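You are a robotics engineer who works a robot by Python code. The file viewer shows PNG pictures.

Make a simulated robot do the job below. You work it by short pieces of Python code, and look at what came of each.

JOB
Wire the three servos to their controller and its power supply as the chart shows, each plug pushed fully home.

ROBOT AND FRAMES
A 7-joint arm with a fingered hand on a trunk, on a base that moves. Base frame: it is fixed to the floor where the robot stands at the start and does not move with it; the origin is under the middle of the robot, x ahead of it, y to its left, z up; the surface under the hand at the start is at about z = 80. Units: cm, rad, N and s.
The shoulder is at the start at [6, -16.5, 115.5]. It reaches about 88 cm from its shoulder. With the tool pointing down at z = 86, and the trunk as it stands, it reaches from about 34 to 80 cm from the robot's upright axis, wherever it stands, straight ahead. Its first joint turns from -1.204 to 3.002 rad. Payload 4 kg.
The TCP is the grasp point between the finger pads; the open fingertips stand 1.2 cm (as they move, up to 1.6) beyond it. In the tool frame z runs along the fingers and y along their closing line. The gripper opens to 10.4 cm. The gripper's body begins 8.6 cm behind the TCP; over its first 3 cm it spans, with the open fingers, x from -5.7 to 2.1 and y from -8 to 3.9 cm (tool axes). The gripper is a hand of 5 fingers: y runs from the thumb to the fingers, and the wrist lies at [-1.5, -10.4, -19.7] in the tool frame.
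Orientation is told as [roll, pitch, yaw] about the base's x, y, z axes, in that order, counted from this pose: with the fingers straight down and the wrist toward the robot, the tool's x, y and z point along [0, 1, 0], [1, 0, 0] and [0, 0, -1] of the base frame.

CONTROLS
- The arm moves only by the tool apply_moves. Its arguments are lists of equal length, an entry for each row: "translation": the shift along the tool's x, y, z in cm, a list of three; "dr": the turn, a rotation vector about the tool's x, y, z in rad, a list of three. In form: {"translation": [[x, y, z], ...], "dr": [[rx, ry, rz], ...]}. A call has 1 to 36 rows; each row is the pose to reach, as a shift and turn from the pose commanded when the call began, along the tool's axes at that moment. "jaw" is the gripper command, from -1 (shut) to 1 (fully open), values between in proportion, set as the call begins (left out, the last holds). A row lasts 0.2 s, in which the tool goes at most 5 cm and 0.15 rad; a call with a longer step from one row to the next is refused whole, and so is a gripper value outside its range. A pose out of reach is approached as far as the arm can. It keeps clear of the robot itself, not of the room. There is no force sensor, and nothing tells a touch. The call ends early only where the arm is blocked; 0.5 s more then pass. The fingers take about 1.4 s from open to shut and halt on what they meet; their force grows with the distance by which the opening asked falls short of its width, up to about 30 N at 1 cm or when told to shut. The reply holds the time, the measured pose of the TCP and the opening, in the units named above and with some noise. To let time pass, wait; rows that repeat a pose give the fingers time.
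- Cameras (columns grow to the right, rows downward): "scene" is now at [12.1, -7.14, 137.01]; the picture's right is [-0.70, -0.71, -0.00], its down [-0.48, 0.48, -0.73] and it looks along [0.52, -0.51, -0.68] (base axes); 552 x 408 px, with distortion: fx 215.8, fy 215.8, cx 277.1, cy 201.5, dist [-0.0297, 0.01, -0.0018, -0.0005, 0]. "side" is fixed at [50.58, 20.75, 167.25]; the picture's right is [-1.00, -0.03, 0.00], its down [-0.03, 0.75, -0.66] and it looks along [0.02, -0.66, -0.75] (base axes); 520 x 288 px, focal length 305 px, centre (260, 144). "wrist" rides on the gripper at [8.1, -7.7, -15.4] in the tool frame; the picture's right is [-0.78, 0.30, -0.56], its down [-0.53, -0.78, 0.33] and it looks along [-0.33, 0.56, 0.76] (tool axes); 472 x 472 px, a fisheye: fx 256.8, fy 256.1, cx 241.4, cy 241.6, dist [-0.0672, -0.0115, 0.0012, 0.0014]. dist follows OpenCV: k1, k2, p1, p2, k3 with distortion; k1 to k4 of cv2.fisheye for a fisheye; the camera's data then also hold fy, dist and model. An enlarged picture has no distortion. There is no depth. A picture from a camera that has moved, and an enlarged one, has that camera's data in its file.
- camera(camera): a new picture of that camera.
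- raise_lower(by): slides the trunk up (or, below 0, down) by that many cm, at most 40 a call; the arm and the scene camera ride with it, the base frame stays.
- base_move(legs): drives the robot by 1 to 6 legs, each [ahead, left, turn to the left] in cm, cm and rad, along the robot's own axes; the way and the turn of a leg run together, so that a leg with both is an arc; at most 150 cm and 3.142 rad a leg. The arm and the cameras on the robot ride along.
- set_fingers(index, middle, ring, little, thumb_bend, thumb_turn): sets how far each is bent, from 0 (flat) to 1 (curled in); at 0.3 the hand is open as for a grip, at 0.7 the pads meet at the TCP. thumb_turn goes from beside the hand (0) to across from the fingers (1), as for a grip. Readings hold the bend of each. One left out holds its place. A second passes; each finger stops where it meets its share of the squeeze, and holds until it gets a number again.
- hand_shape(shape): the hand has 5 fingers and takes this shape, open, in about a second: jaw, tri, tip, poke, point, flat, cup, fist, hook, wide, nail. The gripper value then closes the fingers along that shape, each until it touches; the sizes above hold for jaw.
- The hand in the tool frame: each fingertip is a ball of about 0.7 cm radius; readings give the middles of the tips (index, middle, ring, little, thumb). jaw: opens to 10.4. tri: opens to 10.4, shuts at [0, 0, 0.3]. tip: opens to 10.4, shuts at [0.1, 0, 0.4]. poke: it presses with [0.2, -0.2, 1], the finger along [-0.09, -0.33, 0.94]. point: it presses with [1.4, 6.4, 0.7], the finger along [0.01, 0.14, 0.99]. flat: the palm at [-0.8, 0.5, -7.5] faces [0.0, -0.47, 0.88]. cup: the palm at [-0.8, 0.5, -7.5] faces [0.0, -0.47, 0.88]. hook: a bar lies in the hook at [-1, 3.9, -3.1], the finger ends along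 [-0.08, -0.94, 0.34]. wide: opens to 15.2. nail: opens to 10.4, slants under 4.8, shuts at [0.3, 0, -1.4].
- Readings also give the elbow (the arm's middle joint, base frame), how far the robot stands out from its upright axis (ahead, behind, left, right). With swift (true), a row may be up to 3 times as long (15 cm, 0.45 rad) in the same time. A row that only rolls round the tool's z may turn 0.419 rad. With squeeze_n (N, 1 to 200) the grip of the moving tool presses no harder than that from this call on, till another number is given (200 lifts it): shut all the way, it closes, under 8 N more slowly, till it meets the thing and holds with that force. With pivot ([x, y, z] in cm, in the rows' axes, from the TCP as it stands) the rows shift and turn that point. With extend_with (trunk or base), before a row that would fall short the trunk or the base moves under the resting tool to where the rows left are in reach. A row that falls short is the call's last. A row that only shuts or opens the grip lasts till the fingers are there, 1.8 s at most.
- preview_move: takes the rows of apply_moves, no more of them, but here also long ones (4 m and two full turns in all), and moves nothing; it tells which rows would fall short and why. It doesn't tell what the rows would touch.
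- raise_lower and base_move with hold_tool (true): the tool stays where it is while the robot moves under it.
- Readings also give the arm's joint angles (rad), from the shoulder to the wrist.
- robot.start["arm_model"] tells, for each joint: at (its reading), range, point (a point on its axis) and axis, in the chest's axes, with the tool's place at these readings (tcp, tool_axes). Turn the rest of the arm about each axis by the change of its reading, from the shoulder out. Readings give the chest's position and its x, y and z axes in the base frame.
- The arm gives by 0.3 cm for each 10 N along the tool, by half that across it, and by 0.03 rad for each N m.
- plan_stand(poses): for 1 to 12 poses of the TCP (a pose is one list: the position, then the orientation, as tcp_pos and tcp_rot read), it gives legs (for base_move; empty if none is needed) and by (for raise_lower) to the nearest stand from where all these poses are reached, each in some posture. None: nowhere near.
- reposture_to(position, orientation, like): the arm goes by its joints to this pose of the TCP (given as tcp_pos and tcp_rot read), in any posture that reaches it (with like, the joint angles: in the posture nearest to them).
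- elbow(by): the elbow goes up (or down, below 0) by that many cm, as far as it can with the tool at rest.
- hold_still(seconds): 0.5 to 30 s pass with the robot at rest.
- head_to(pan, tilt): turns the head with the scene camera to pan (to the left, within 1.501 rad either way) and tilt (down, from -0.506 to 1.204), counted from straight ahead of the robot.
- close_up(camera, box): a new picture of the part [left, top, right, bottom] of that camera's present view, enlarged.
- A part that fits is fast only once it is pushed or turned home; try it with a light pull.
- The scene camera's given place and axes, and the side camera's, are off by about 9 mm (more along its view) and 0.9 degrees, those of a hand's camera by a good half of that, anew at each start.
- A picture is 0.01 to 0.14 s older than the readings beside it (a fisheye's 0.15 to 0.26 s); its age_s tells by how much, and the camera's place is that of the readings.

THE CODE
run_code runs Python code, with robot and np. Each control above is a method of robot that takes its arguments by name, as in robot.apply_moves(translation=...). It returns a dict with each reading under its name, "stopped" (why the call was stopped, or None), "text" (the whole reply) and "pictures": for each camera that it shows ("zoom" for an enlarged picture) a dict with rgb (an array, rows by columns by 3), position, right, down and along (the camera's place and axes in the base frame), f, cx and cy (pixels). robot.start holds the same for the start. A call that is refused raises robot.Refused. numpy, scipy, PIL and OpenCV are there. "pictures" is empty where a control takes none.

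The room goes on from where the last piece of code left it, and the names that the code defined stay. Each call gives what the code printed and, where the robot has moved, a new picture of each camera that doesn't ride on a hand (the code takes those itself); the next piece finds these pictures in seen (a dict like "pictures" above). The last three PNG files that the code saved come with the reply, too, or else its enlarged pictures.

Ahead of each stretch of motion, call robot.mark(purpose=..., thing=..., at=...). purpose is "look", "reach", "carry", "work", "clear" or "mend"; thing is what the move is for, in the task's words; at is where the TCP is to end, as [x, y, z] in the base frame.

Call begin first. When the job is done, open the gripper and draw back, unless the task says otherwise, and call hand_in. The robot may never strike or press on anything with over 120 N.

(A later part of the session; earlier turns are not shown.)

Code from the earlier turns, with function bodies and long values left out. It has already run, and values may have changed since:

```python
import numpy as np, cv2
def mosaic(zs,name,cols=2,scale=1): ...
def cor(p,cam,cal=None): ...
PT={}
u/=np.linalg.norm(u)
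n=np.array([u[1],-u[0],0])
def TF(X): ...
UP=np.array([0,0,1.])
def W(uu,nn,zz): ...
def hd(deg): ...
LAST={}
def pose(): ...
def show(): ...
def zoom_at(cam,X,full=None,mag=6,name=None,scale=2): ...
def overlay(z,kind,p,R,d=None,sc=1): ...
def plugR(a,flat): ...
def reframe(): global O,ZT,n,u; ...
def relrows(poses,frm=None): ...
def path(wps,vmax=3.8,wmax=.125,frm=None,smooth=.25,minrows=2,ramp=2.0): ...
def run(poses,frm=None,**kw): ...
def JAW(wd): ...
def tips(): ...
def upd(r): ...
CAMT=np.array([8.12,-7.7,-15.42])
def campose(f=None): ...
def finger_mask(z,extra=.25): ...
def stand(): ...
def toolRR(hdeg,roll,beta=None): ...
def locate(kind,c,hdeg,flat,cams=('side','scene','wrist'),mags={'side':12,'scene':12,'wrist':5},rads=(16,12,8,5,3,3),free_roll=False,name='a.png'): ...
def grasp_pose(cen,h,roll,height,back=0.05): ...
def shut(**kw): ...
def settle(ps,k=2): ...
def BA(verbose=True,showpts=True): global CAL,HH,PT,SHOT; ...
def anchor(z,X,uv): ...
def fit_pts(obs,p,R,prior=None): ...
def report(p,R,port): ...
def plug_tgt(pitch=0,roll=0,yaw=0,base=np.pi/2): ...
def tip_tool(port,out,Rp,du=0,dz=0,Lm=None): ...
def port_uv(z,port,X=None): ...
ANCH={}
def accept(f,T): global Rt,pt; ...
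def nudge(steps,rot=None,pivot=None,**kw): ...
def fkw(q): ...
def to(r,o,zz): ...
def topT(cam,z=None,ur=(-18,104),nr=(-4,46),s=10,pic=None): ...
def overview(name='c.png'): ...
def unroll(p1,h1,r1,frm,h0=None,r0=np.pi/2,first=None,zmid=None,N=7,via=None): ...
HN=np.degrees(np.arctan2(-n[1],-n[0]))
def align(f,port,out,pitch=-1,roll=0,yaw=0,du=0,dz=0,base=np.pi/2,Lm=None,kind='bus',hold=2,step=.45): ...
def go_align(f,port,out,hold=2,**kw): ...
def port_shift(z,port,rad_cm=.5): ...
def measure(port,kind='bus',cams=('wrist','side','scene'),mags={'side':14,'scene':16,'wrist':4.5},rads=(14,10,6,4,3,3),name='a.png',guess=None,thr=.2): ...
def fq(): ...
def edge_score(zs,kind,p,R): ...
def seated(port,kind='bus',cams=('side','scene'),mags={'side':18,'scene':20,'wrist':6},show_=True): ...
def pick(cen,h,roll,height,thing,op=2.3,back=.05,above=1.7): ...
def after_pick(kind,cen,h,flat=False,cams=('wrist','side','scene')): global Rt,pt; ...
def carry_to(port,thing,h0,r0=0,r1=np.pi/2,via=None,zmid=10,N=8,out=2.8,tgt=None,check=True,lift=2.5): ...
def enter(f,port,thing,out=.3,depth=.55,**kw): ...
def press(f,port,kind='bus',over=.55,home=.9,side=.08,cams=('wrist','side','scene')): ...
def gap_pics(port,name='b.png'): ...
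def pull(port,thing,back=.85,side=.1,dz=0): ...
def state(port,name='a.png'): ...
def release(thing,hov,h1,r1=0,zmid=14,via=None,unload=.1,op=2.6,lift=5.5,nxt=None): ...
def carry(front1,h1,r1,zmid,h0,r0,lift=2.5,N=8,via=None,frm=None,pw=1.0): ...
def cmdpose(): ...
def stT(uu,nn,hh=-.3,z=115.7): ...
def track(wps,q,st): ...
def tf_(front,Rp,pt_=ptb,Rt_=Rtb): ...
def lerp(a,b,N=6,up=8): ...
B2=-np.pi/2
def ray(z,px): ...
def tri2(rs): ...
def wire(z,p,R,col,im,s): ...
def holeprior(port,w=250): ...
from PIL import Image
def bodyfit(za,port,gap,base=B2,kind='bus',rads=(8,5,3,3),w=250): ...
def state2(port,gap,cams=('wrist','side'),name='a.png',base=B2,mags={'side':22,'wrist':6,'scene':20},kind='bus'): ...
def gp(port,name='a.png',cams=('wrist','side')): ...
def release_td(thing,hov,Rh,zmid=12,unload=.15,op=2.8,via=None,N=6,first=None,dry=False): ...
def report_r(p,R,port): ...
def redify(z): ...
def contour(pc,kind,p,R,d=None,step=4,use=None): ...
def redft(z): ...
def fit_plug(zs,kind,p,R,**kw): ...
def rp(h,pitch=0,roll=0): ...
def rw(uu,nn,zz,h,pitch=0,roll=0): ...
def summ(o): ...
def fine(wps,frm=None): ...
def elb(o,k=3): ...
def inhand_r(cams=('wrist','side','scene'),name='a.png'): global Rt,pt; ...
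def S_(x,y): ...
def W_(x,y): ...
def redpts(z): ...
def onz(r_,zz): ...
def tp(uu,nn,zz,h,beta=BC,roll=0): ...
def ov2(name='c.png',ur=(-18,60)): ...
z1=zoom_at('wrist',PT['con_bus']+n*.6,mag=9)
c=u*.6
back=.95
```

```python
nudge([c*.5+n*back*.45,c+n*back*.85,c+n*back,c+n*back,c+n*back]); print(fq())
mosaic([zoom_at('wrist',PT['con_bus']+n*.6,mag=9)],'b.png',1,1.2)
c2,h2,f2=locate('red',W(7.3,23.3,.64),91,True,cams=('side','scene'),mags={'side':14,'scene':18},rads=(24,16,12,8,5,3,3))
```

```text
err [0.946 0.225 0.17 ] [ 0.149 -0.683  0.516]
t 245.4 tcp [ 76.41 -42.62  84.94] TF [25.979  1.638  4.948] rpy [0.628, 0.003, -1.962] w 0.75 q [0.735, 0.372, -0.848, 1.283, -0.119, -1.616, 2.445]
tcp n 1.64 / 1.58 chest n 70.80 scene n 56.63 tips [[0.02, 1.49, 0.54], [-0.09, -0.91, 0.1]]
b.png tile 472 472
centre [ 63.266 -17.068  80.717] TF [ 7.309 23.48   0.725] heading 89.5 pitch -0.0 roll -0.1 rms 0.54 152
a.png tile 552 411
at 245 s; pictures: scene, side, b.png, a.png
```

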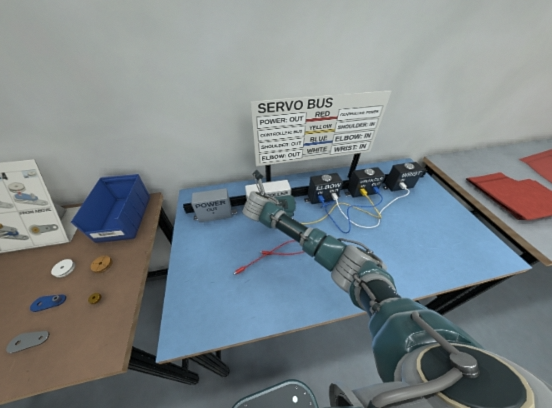

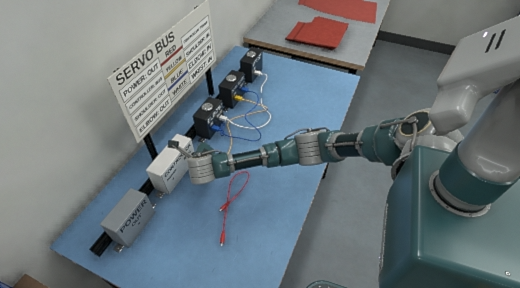

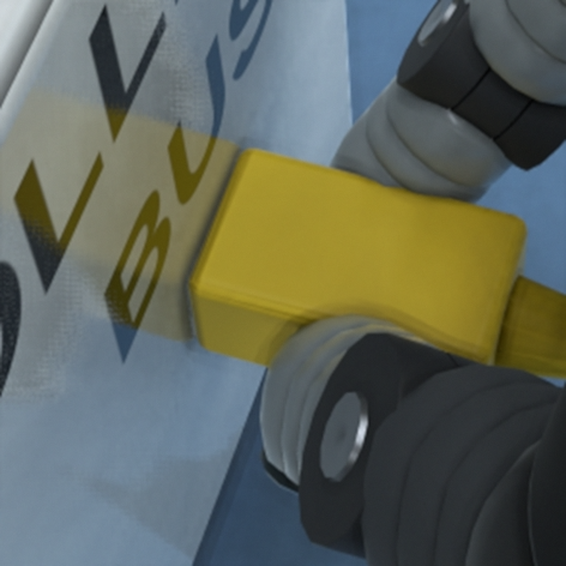

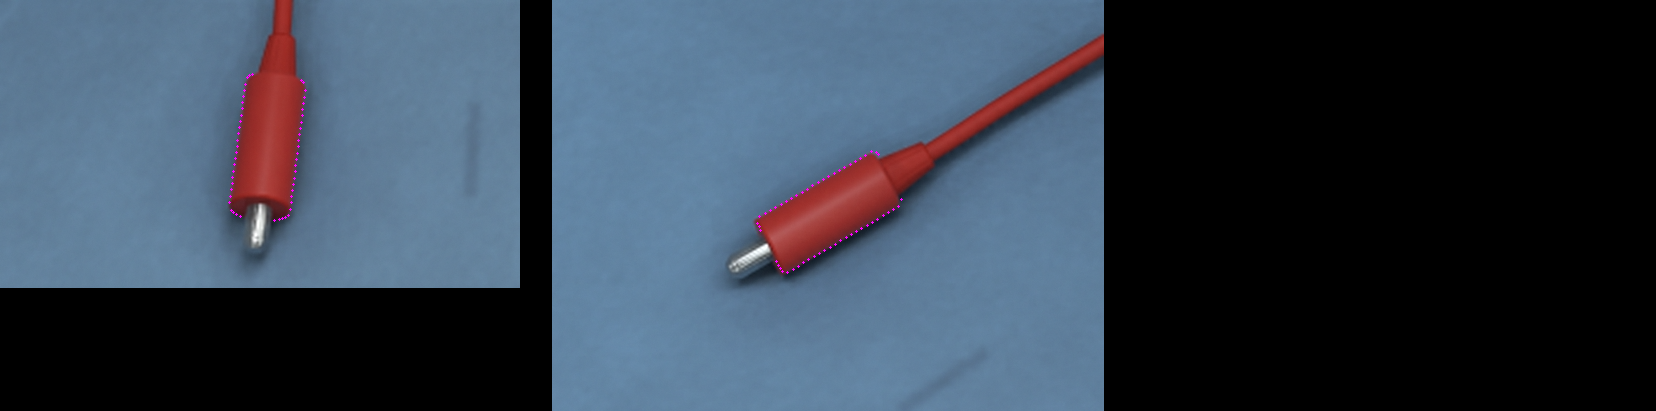

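```python
BN=np.radians(20); PINN=np.array([.3,0,-1.4]); c2[2]=ZT+.64
Rn=toolRR(h2,0,BN); hov=c2+UP*7-Rn@PINN
p,R=pose()
release_td('yellow plug; on to the red plug',hov,Rn,zmid=10,unload=.2,op=2.8,first=[UP*1.6+n*.3+u*.35,UP*4+n*2+u*.3])
r=upd(robot.hand_shape(shape='nail')); show(); print(LAST['fingertips'],LAST['bend'])
robot.mark(purpose='reach',thing='red plug',at=[float(v) for v in hov-UP*6.5])
nudge([-UP*.6,-UP*1.5,-UP*2.4,-UP*3.2,-UP*3.7,-UP*4,-UP*4,-UP*4],jaw=JAW(2.3)); print(LAST['fingertips'],LAST['bend'])
X=c2+UP*2.5
mosaic([zoom_at('side',X,mag=11),zoom_at('wrist',X,mag=4),zoom_at('scene',X,mag=12)],'a.png',3,1.15)
mosaic([zoom_at('side',PT['con_bus']+n*1.3,mag=20),zoom_at('scene',PT['con_bus']+n*1.3,mag=20)],'b.png',2)
```

```text
20 every row is in reach
fingertips at the last pose, as now bent (base frame): [[64.6, -16.9, 85.7], [62.8, -19.8, 91.5], [62.5, -21.6, 91.5], [62.5, -22.9, 91.5], [62.2, -17.1, 86.1]]
err [-0.268 -0.309  0.106] [-0.061  0.058 -0.023]
t 249.8 tcp [ 63.   -17.18  86.32] TF [ 7.513 23.684  6.328] rpy [0.348, 0.001, -0.009] w 3.11 q [0.812, 0.82, -1.279, 2.0, 0.653, -0.869, 1.079]
t 250.7 tcp [ 63.01 -17.19  86.32] TF [ 7.519 23.671  6.328] rpy [0.35, 0.002, -0.011] w 10.2 q [0.812, 0.82, -1.278, 2.0, 0.653, -0.869, 1.08]
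[[-0.13, 5.68, 0.28], [-0.93, -0.3, -4.7], [-2.55, -0.68, -5.46], [-3.65, -0.8, -6.23], [0.02, -5.8, 0.24]] [0.31, 0.93, 0.95, 0.96, 0.33, 0.98]
err [-0.02  0.02 -0.05] [0. 0. 0.]
t 252.8 tcp [ 62.99 -17.17  82.27] TF [ 7.508 23.697  2.278] rpy [0.35, 0.002, -0.011] w 2.0 q [0.745, 0.789, -1.292, 1.916, 0.586, -0.794, 1.07]
[[0.41, 1.18, -1.56], [-0.87, -0.45, -4.97], [-2.57, -0.7, -5.77], [-3.6, -0.77, -6.38], [0.31, -1.64, -1.72]] [0.75, 0.94, 0.96, 0.97, 0.5, 1.0]
a.png tile 552 472
b.png tile 552 411
at 253 s; pictures: scene, side, a.png, b.png
```

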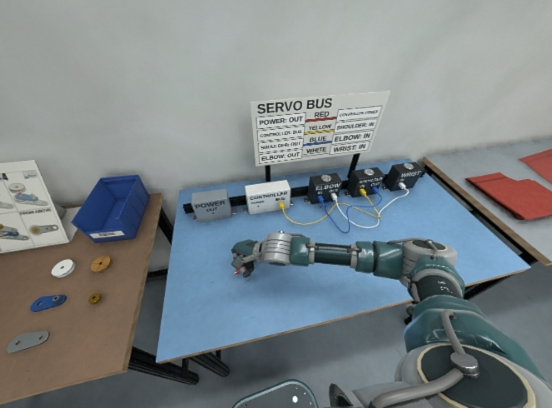

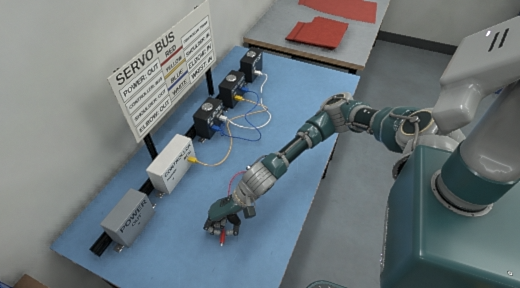

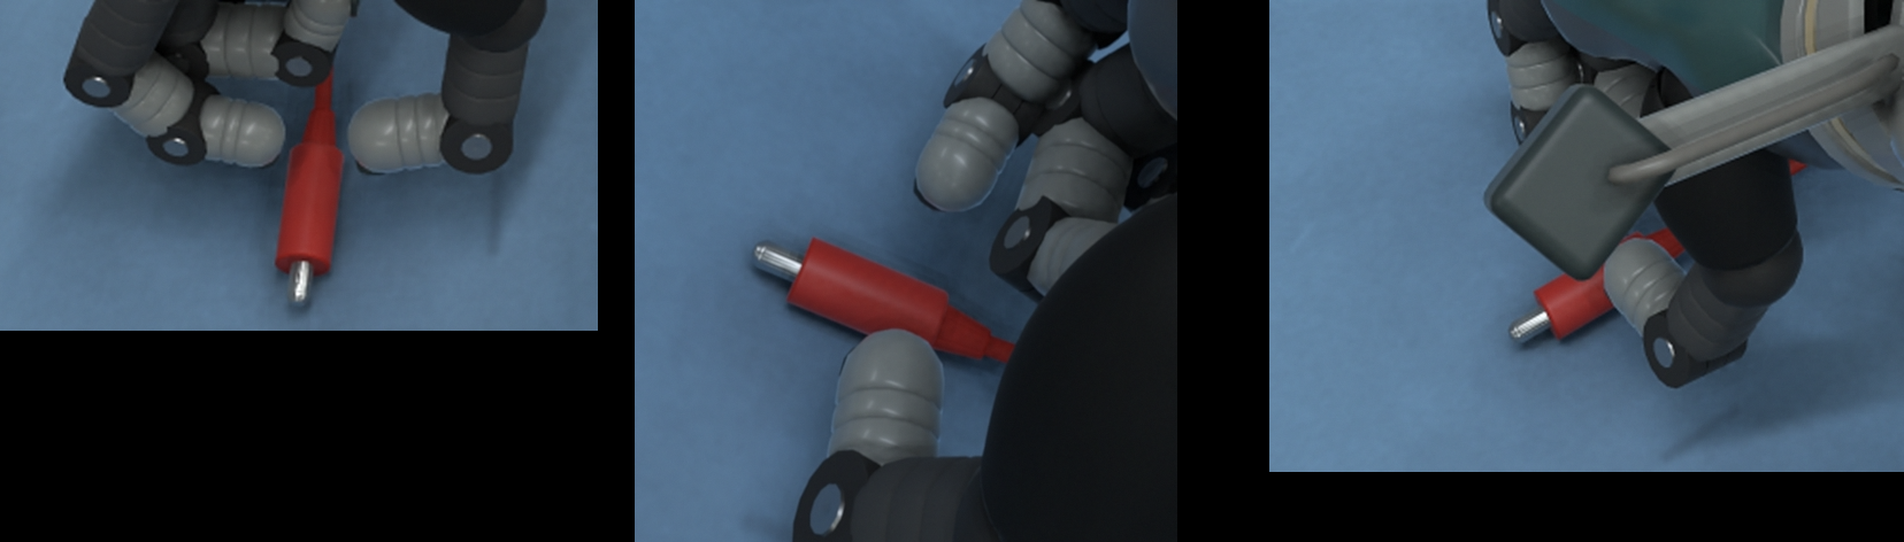

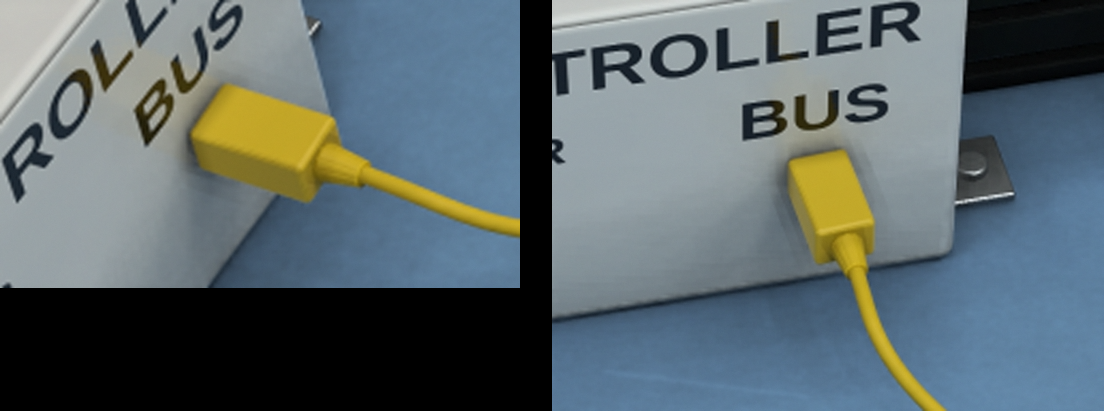

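```python
c2w,h2w,fw=locate('red',c2,h2,True,cams=('wrist',),mags={'wrist':5},rads=(20,16,12,8,5,3,3),name='b.png')
g=grasp_pose(c2w,h2w,-.02,.82,.12); g[0][2]+=0
pt=np.array([1.2,-.15,1.3]); Rt=toolRR(0,0).T@plugR(hd(0),True)
car=[rw(6,23.6,3,h2w),rw(9,20,5.5,65,0,5),rw(13,14,7,30,0,14),rw(16.5,8,6.3,-5,0,24),rw(17.4,4.5,5.2,HN,0,30),rw(17.4,2.2,4.7,HN,0,30),rw(17.4,0,4.55,HN,0,30)]
o=track(fine([g]+car),np.array(LAST['joint angles']),stand()); print(summ(o)); elb(o); print('cam',TF(car[-1][0]+car[-1][1]@CAMT), TF(PT['con_pow']))
K=np.array([[.5,3.6,-4.2],[1,2.6,-8.5],[-4,2.6,-8.5],[-1,3.3,-4.2]]); print([TF(x).round(1).tolist() for x in K@car[-1][1].T+car[-1][0]])
```

```text
centre [ 63.352 -16.935  80.642] TF [ 7.153 23.451  0.65 ] heading 89.5 pitch -0.0 roll -0.0 rms 0.15 62
b.png tile 472 472
err 0.000 margin [1.78, 0.77, 1.26, 0.57, 2.06, 0.47, 0.44] minelbow 20 last [0.76, 0.37, -0.77, 1.3, 0.33, -1.45, 2.53]
    [[48, 45, 26], [49, 46, 27], [49, 47, 25], [47, 46, 24], [45, 45, 22], [41, 44, 21], [37, 42, 21], [35, 40, 22]]
cam [19.785  2.992 23.78 ] [17.405 -0.003  4.566]
[[22.8, 3.5, 6.4], [23.9, 5.4, 10.3], [22.6, 9.6, 8.0], [22.1, 4.8, 5.9]]
at 253 s; pictures: b.png
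```

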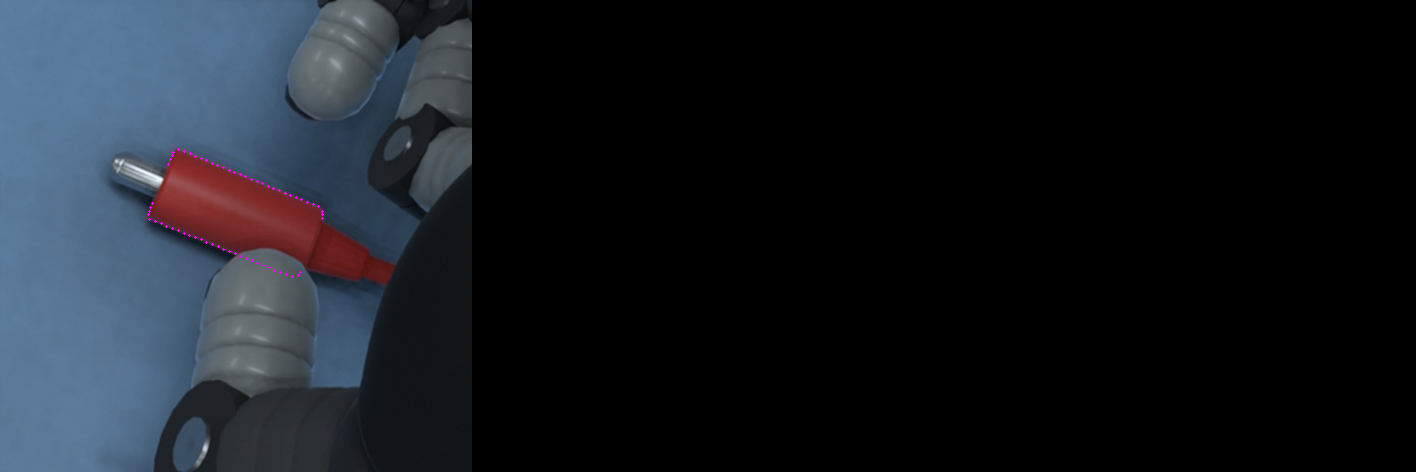

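```python
frm=campose()
r=upd(robot.hand_shape(shape='tip')); show()
robot.mark(purpose='reach',thing='red plug',at=[float(v) for v in g[0]])
top=(np.r_[g[0][:2],frm[0][2]+.1],g[1])
ps=path([top],frm=frm,wmax=.06,vmax=1)+path([g],frm=top,vmax=.8,smooth=.1)
print(len(ps))
run(settle(ps,1),frm=frm,jaw=JAW(2.2))
c3,h3,fw=locate('red',c2w,h2w,True,cams=('wrist',),mags={'wrist':6},rads=(20,16,12,8,5,3,3),name=None or 'b.png')
p,R=campose(); print((np.array(LAST['fingertips'])[[0,4]]@R.T+p-c3)@fw['R'],cmdpose()[0]-pose()[0])
mosaic([zoom_at('side',c3,mag=16),zoom_at('wrist',c3,mag=5)],'a.png',2,1.3)
```

```text
t 253.7 tcp [ 63.   -17.17  82.28] TF [ 7.504 23.688  2.288] rpy [0.35, 0.002, -0.011] w 10.06 q [0.745, 0.789, -1.292, 1.916, 0.586, -0.794, 1.07]
10
err [0.037 0.056 0.236] [-0.201 -0.055 -0.055]
t 256.0 tcp [ 63.42 -17.21  81.33] TF [ 7.382 23.284  1.338] rpy [0.555, -0.021, -0.01] w 2.2 q [0.714, 0.831, -1.3, 1.813, 0.791, -0.501, 0.962]
centre [ 63.294 -16.926  80.624] TF [ 7.167 23.509  0.632] heading 89.4 pitch -0.1 roll -0.0 rms 0.31 115
b.png tile 472 472
[[-0.051 -1.9    0.451]
 [-0.042  2.011  0.436]] [-0.025 -0.022 -0.298]
a.png tile 520 472
at 256 s; pictures: scene, side, b.png, a.png
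```

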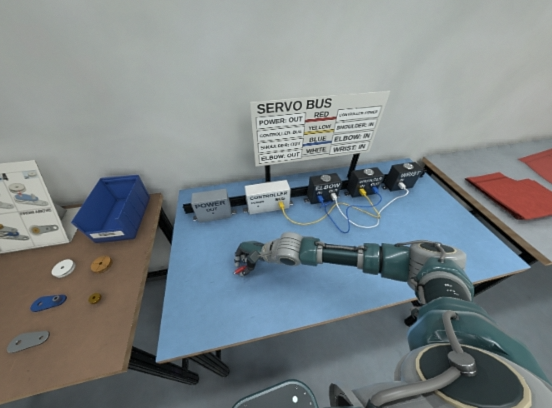

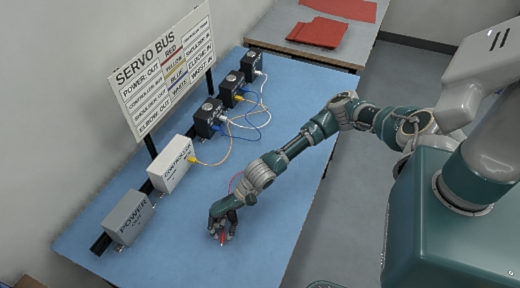

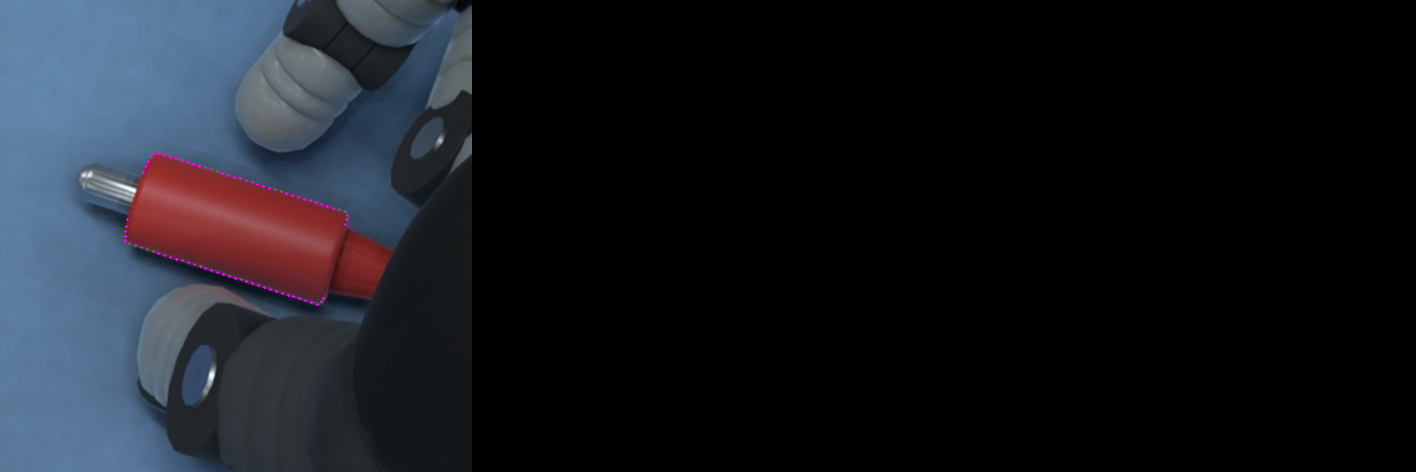

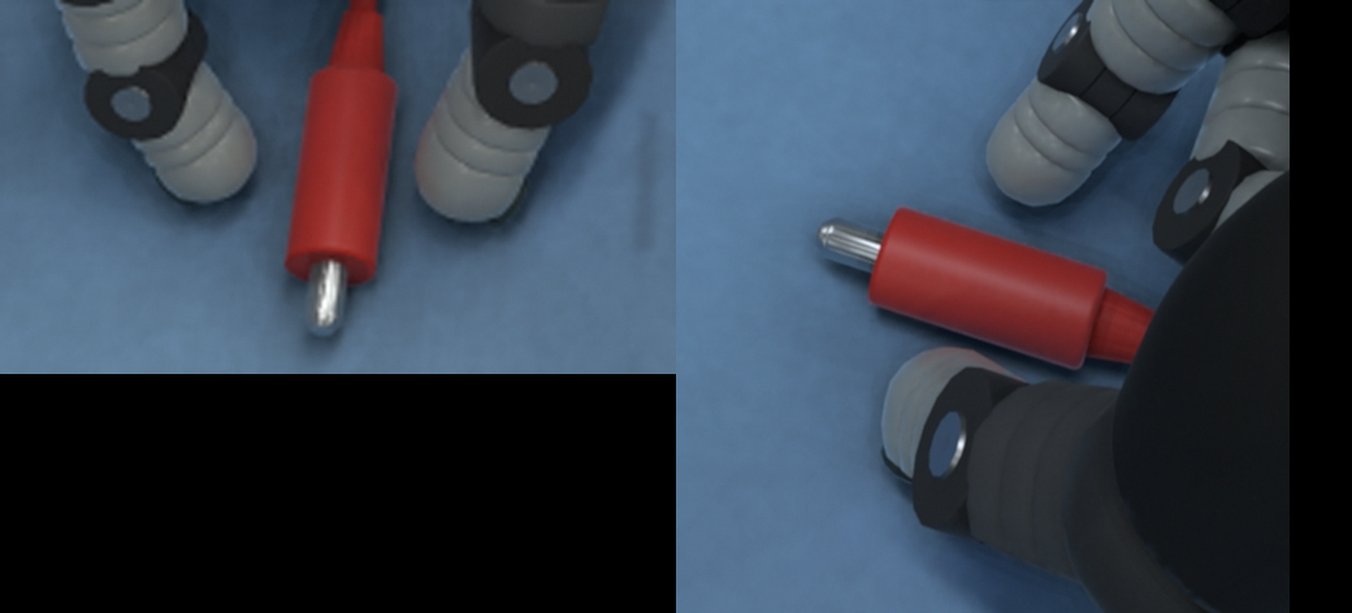

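```python
p,R=pose(); dn=list(R.T@(-UP*.15))
r=upd(robot.apply_moves(translation=[dn],dr=[[0,0,0]],jaw=-1,squeeze_n=10)); r=shut()
c3,h3,fw=locate('red',c3,h3,True,cams=('wrist',),mags={'wrist':6},rads=(20,16,12,8,5,3,3),name='b.png')
p,R=campose(); print((np.array(LAST['fingertips'])[[0,4]]@R.T+p-c3)@fw['R'],(tips()[[0,4]]-c3)@fw['R'],cmdpose()[0]-pose()[0])
pt=R.T@(fw['p']-p); Rt=R.T@plugR(hd(h3),True); print(pt,Rt[:,0])
mosaic([zoom_at('side',c3,mag=16),zoom_at('wrist',c3,mag=5)],'a.png',2,1.3)
```

```text
t 257.4 tcp [ 63.41 -17.22  81.15] TF [ 7.395 23.289  1.158] rpy [0.558, -0.025, -0.007] w 0.86 q [0.714, 0.829, -1.304, 1.806, 0.794, -0.496, 0.958]
[[0.08, 0.91, 0.26], [-0.8, -0.29, -5.06], [-2.5, -0.72, -5.93], [-3.57, -0.75, -6.56], [0.3, -1.25, 0.35]] [0.68, 0.95, 0.97, 0.99, 0.67, 1.0]
centre [ 63.196 -16.873  80.632] TF [ 7.155 23.619  0.64 ] heading 89.1 pitch -0.0 roll -0.0 rms 0.21 36
b.png tile 472 472
[[-0.09  -1.001  0.295]
 [ 0.127  1.162  0.285]] [[-0.132 -1.132  0.363]
 [ 0.086  1.03   0.349]] [ 0.005  0.032 -0.266]
[ 1.184 -0.086  1.272] [0.848 0.008 0.53 ]
a.png tile 520 472
at 257 s; pictures: scene, side, b.png, a.png
```

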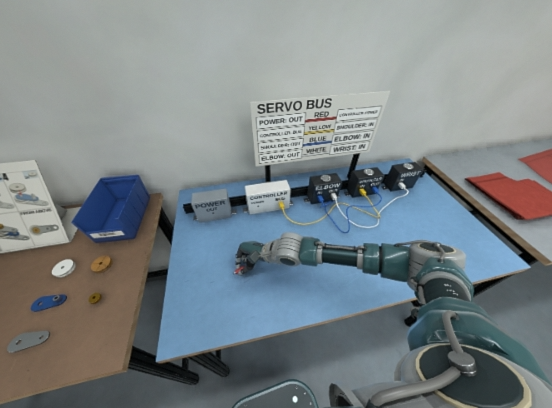

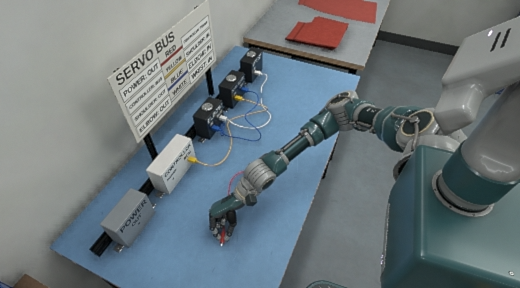

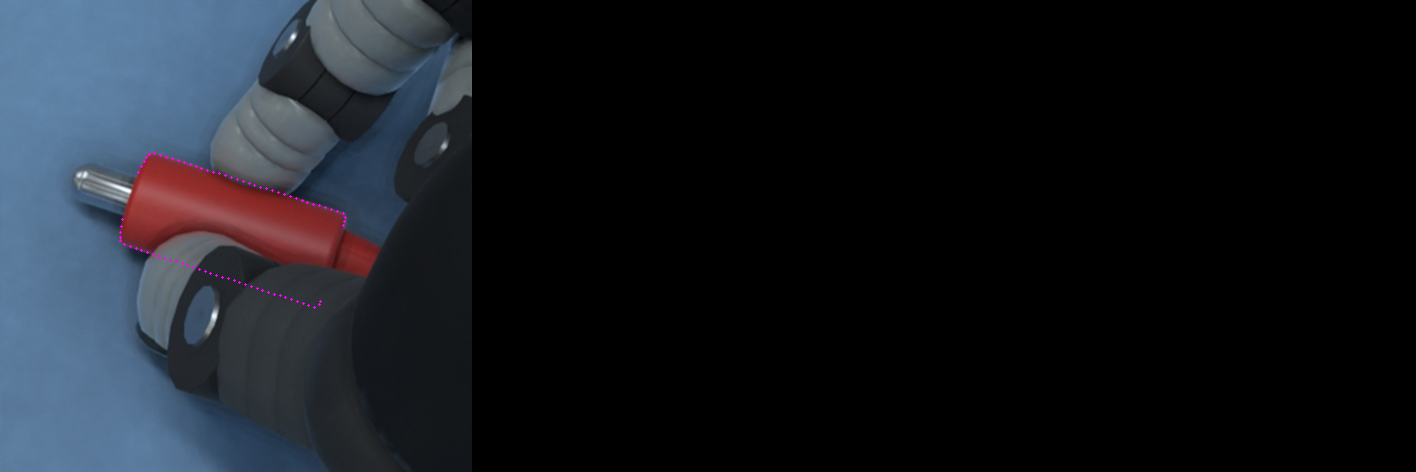

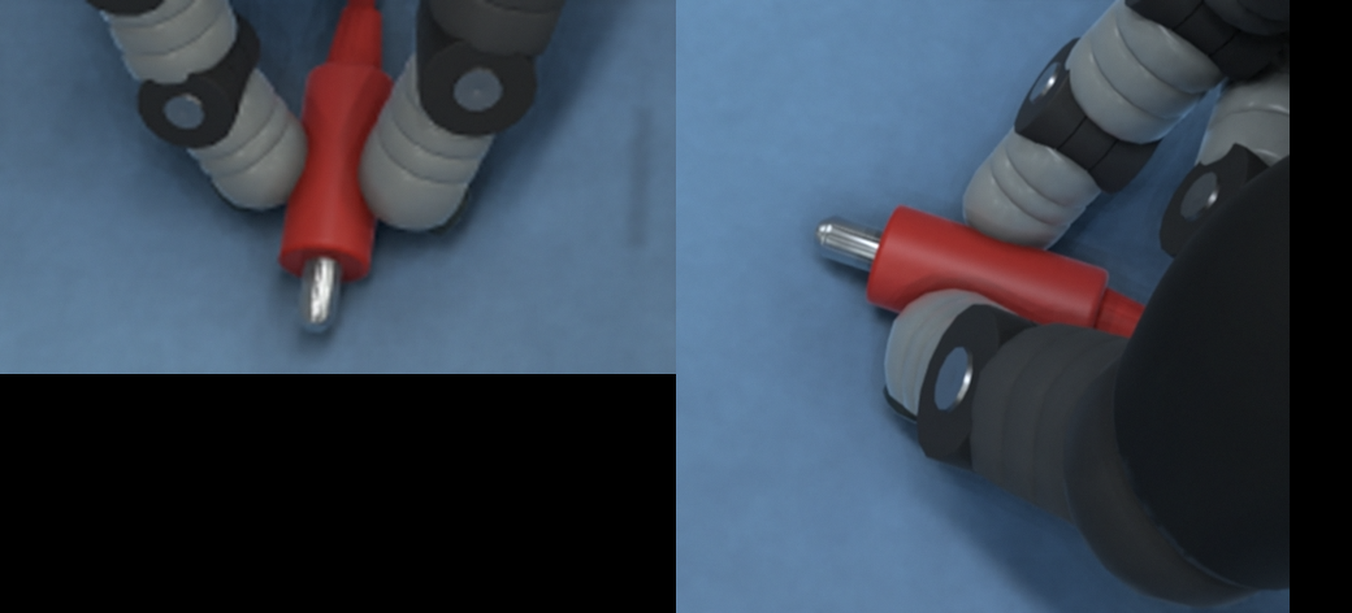

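```python
c0=TF(fw['p'])
car=[rw(c0[0],c0[1],2.6,h3),rw(9,20,5,65,0,5),rw(13,14,6.2,30,0,14),rw(16.5,8,5.8,-5,0,24),rw(17.4,4.5,5.0,HN,0,30),rw(17.4,2.1,4.65,HN,0,30)]
frm=cmdpose(); ps=path(car,frm=frm,vmax=3,wmax=.14,smooth=.2); r=robot.preview_move(**relrows(ps,frm)); print(len(ps)); assert 'every row is in reach' in r['text']
robot.mark(purpose='carry',thing='red plug to CONTROLLER POWER',at=[float(v) for v in car[-1][0]])
run(settle(ps),frm=frm,squeeze_n=6); print(LAST['fingertips'])
f,za,T=measure('con_pow',kind='red',cams=('wrist','side'),mags={'side':20,'wrist':5},rads=(20,14,10,6,4,3,3))
print('tips',((np.array(LAST['fingertips'])[[0,4]]@T[1].T+T[0]-f['p'])@f['R']).round(2))
```

```text
18
err [-0.054 -0.18  -0.02 ] [-0.329  0.471  0.185]
t 261.5 tcp [ 77.51 -34.33  84.97] TF [17.89   3.759  4.978] rpy [0.557, 0.492, -1.95] w 0.81 q [0.696, 0.377, -0.73, 1.414, 0.258, -1.531, 2.525]
[[0.18, 1.06, 0.45], [-0.79, -0.31, -5.4], [-2.51, -0.63, -6.16], [-3.69, -0.68, -6.7], [0.24, -1.16, 0.29]]
   wrist shift cm [-0.183  0.083] 0.81
   side shift cm [0.023 0.001] 0.78
tip vs port: right 0.12 out 1.32 up -0.02 | yaw(left+) 2.2 pitch(up+) 2.4
  rms 0.4 57 moved in hand [-0.211  0.094 -0.002]
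a.png tile 520 472
tips [[-1.15 -0.81  0.66]
 [-1.08  1.31 -0.03]]
at 262 s; pictures: scene, side, a.png
```

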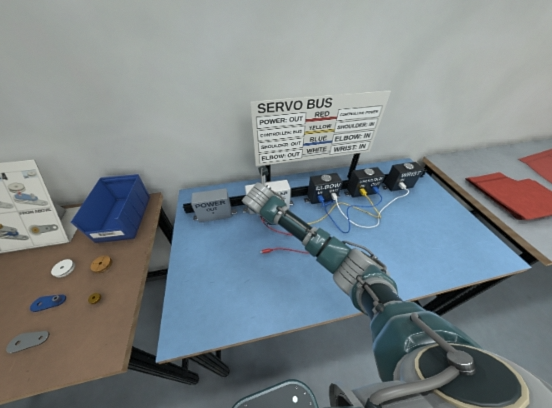

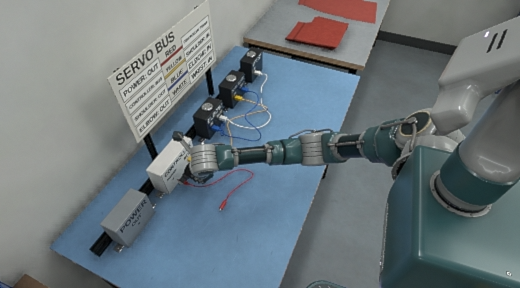

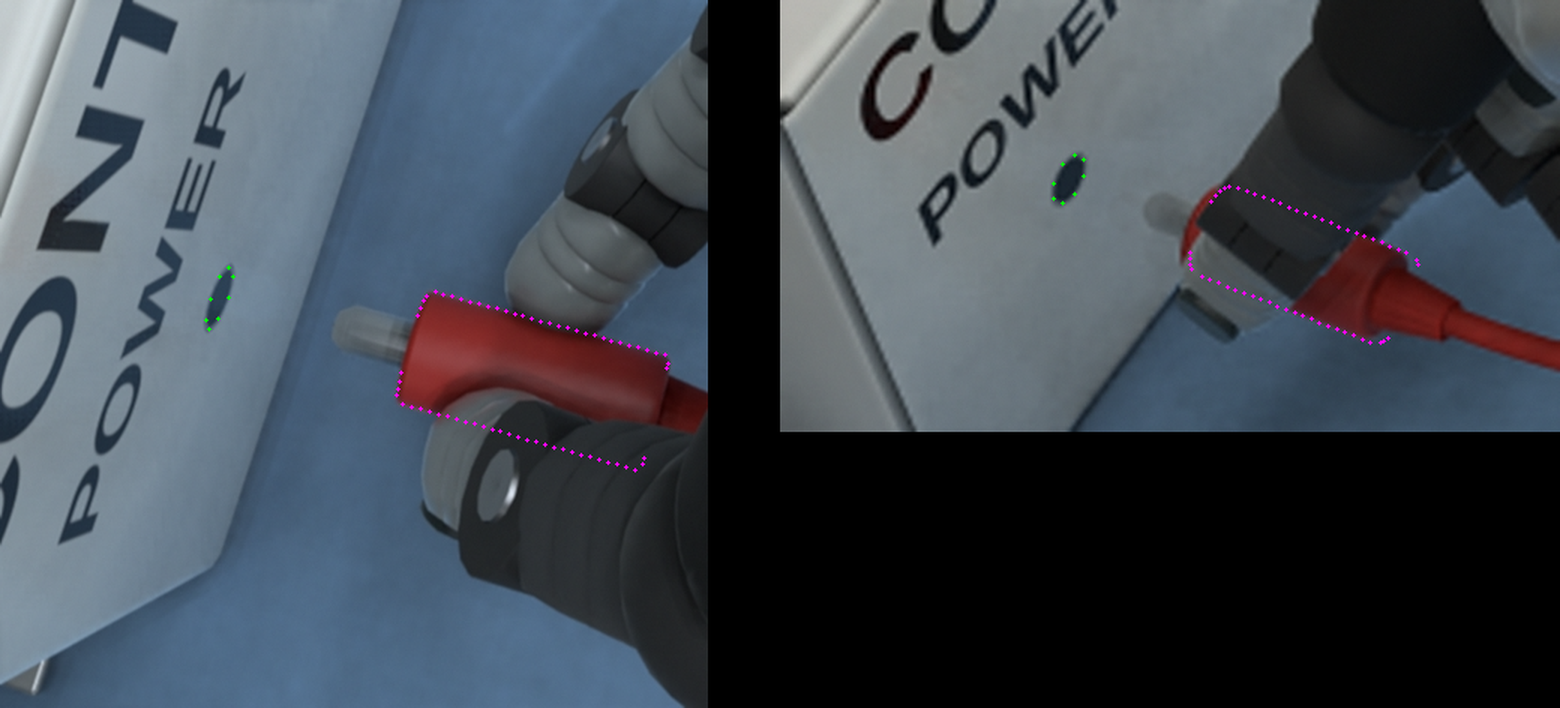

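```python
def rel(X,port): d=X-PT[port]; return np.round([d@u,d@n,d[2]],2)
X,e=tri2([ray(za[0],np.array([358,331])/1.5),ray(za[1],np.array([1163-780,211])/1.5)]); print('pin end centre',rel(X,'con_pow'),e[0])
for z in za: z['mask']=None
pp,RR=T
def mask_red(z):
    a=z['rgb'].astype(float); m=(a[...,0]-(a[...,1]+a[...,2])/2>25).astype(np.uint8); return m
# use only contour points that have red just inside
ff=fit_plug([finger_mask(za[0],.1),finger_mask(za[1],-.25)],'red',f['p']-n*.1+UP*.1,f['R'],rads=(10,6,4,3,3),multi=(0,)); report_r(ff['p'],ff['R'],'con_pow'); print(ff['rms'],ff['n'])
big=[cv2.resize(np.ascontiguousarray(overlay(z,'red',ff['p'],ff['R'])),None,fx=1.8,fy=1.8,interpolation=cv2.INTER_CUBIC) for z in za]
Image.fromarray(np.hstack([big[0][200:718],big[1][:518]])).save('b.png')
```

```text
pin end centre [0.09 1.58 0.06] 0.06771671770352095
tip vs port: right 0.12 out 1.32 up -0.01 | yaw(left+) 2.2 pitch(up+) 2.7
0.41751542697148314 64
at 262 s; pictures: b.png
```

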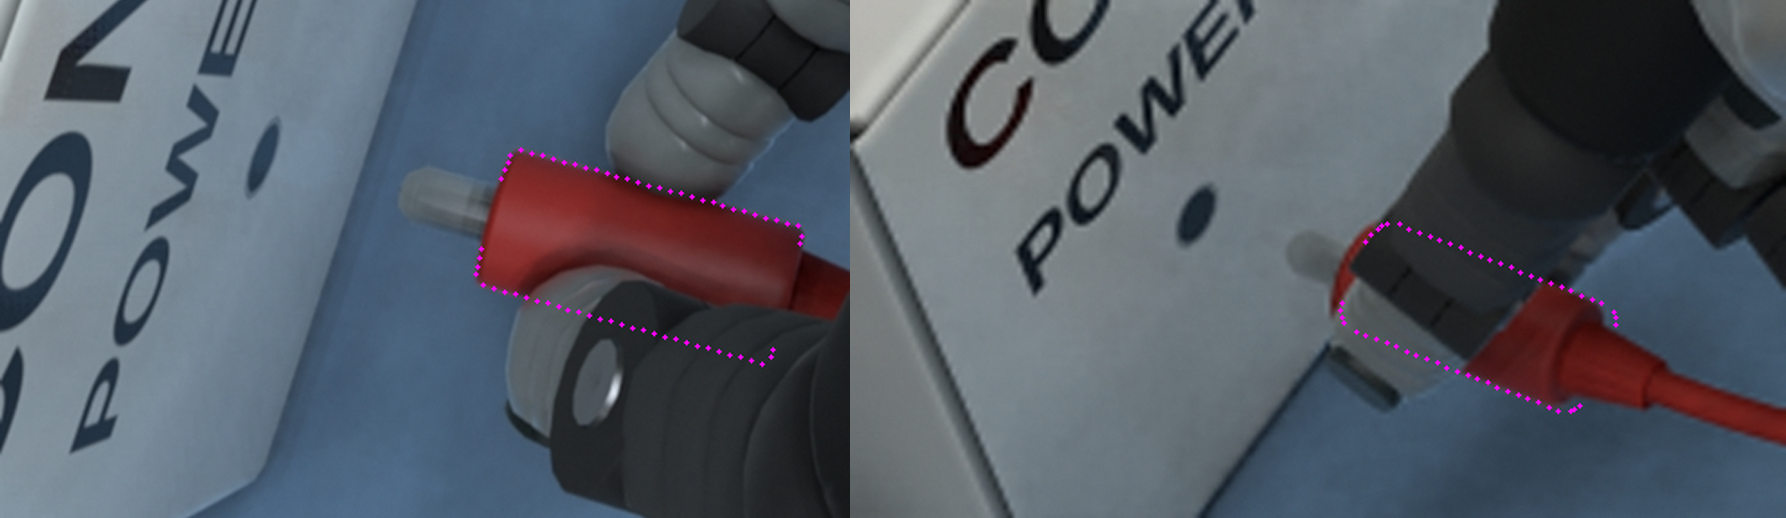

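```python
f['p']=f['p']-n*.1+UP*.03; accept(f,(pose()[0],T[1]))
enter(f,'con_pow','red plug into CONTROLLER POWER',out=.25,depth=.5,kind='red',pitch=0,base=B2)
nudge([np.zeros(3)],squeeze_n=12) if False else None
def state_r(port,gap,cams=('wrist','side'),name='a.png',mags={'side':22,'wrist':6,'scene':22}):
    za=[]
    for cm in cams:
        z=zoom_at(cm,PT[port]+n*1.5,mag=mags[cm]); sh,s,sc=port_shift(z,port,.4 if cm=='wrist' else .15); z=dict(z)
        if s>.3: ANCH[cm,port]=sh/sc
        else: sh=ANCH.get((cm,port),np.zeros(2))*sc*(cm!='wrist')
        z['cx']+=sh[0]; z['cy']+=sh[1]; print('  ',cm,np.round(sh/sc,2),round(s,2),end=''); za.append(finger_mask(z,.05))
    print()
    hp=holeprior(port,120)
    f=fit_plug(za,'red',PT[port]+n*gap,plug_tgt(0,0,0,B2),prior=lambda pp,RR:hp(pp,RR)+[RR[2,1]*50],rads=(14,10,6,4,3,3),multi=(0,.2,-.2)); report_r(f['p'],f['R'],port); print('   gap',round((f['p']-PT[port])@n,2),'rms',round(f['rms'],2),f['n'])
    mosaic([overlay(z,'red',f['p'],f['R']) for z in za],name,len(za),1 if len(za)>2 else 1.5); return f
f=state_r('con_pow',.6)
```

```text
correction [-0.12 -0.01] [ 0.924  2.258 -2.231]
err [ 0.148  0.182 -0.003] [-0.067 -0.264 -0.33 ]
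t 263.4 tcp [ 79.34 -34.6   85.07] TF [17.447  1.964  5.078] rpy [0.514, 0.492, -2.015] w 0.68 q [0.759, 0.319, -0.721, 1.295, 0.265, -1.548, 2.517]
tcp n 1.96 / 1.98 chest n 70.91 scene n 56.75 tips [[0.2, 0.59, 0.31], [0.11, -0.73, 0.16]]
   wrist [ 0.03 -0.15] 0.49   side [ 0.01 -0.01] 0.51
tip vs port: right 0.00 out 0.03 up 0.01 | yaw(left+) -2.2 pitch(up+) -20.9
   gap 0.91 rms 0.89 41
a.png tile 520 472
at 264 s; pictures: scene, side, a.png
```

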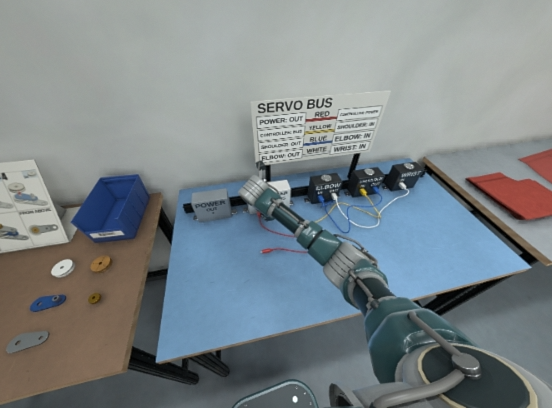

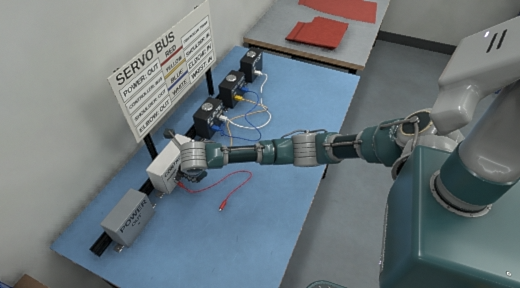

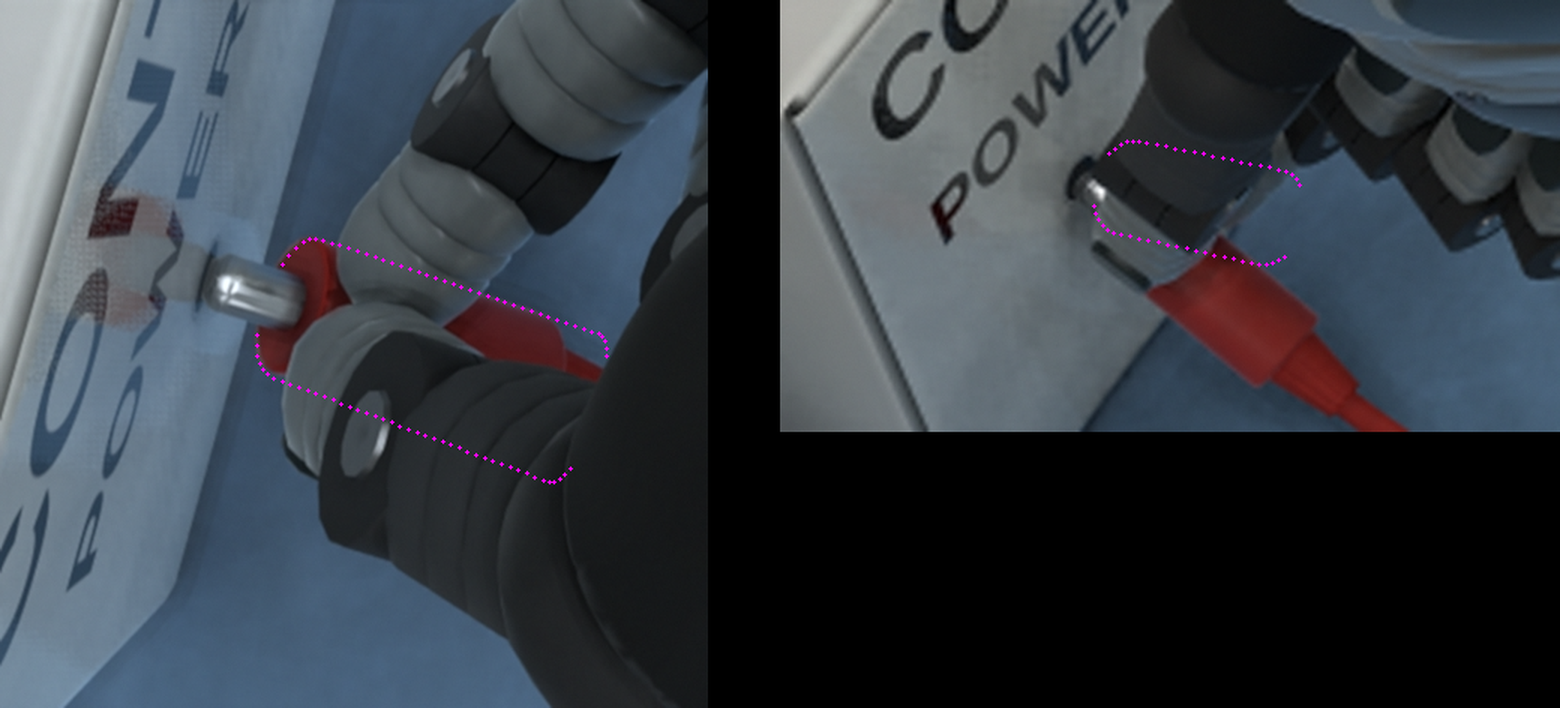

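```python
X=PT['con_pow']+n*2.5-UP*2
zs=[zoom_at('wrist',X,mag=4),zoom_at('side',X,mag=12),zoom_at('scene',X,mag=12)]; mosaic(zs,'a.png',3,1.15); ov2()
```

```text
a.png tile 552 472
c.png tile 858 550
at 264 s; pictures: a.png, c.png
```

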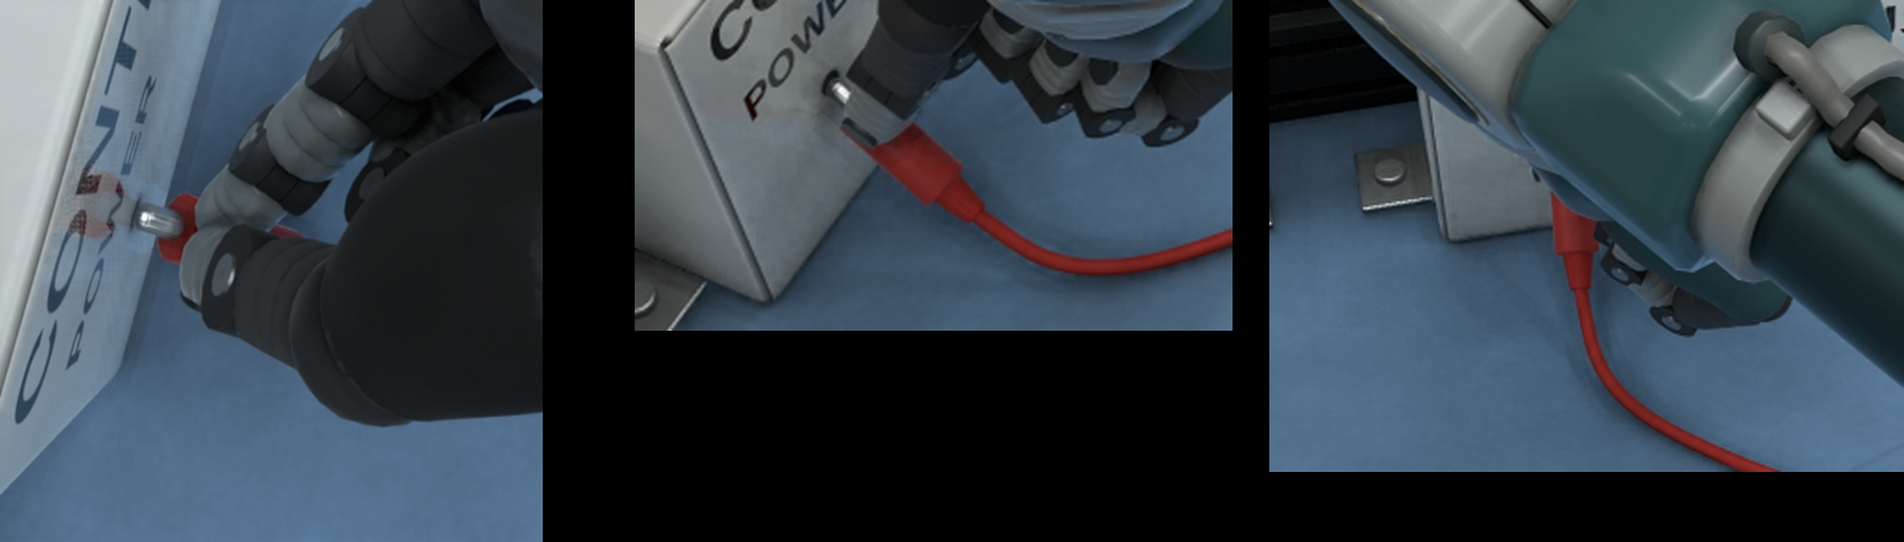

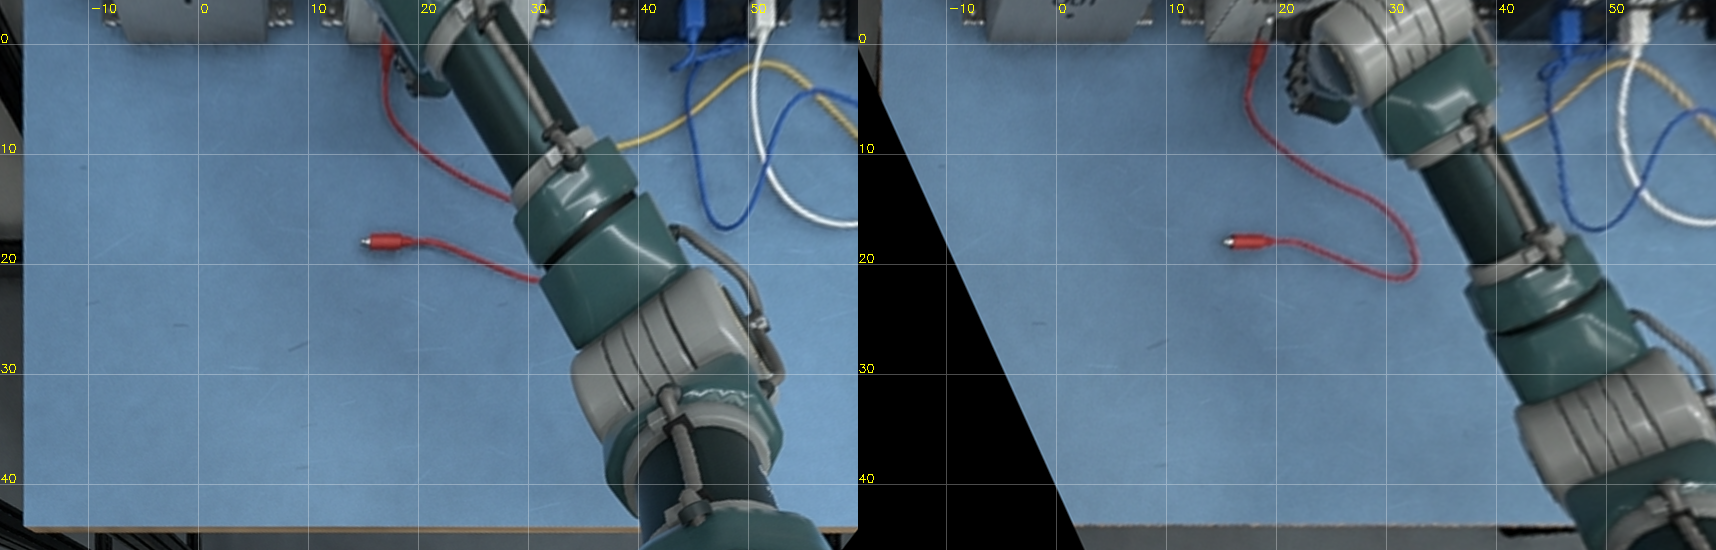

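```python
def anch(cm,port,X,mag,extra=.05):
    z=dict(zoom_at(cm,X,mag=mag))
    if cm!='wrist' and (cm,port) in ANCH:
        pc=cor(z,cm); sc=pc['f']/((PT[port]-pc['position'])@pc['along']); z['cx']+=ANCH[cm,port][0]*sc; z['cy']+=ANCH[cm,port][1]*sc
    return finger_mask(z,extra)
X=PT['con_pow']+n*1.8-UP*1.4
za=[anch('wrist','con_pow',X,6),anch('side','con_pow',X,20),anch('scene','con_pow',X,24)]
a=za[2]['rgb'].astype(float); red=(a[...,0]-(a[...,1]+a[...,2])/2>20).astype(np.uint8); teal=((a[...,1]-a[...,0]>12)&(a[...,2]-a[...,1]<14)).astype(np.uint8); za[2]['mask']|=cv2.dilate(teal,np.ones((9,9)))
for pch in (32,42):
    Rg=rp(HN,pch); f=fit_plug(za,'red',PT['con_pow']-Rg[:,0]*.9,Rg,prior=lambda pp,RR:[RR[2,1]*50],rads=(20,14,10,6,4,3,3),multi=(0,)); report_r(f['p'],f['R'],'con_pow'); print(f['rms'],f['n'],rel(f['p']-f['R'][:,0]*1.375,'con_pow'))
mosaic([overlay(z,'red',f['p'],f['R']) for z in za],'a.png',3,1.15)
print(((tips()[[0,4]]-f['p'])@f['R']).round(2),LAST['fingertips'])
```

```text
tip vs port: right 0.11 out -0.09 up -0.34 | yaw(left+) -5.5 pitch(up+) 36.6
0.6439754741225082 99 [-0.07  1.77 -1.73]
tip vs port: right 0.11 out -0.09 up -0.34 | yaw(left+) -5.5 pitch(up+) 36.6
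0.6411858422331784 99 [-0.07  1.77 -1.73]
a.png tile 552 472
[[-0.17 -0.55  1.36]
 [ 0.09  0.57  2.03]] [[0.2, 0.59, 0.31], [-0.79, -0.31, -5.4], [-2.51, -0.63, -6.16], [-3.6, -0.75, -6.69], [0.11, -0.73, 0.16]]
at 264 s; pictures: a.png
```

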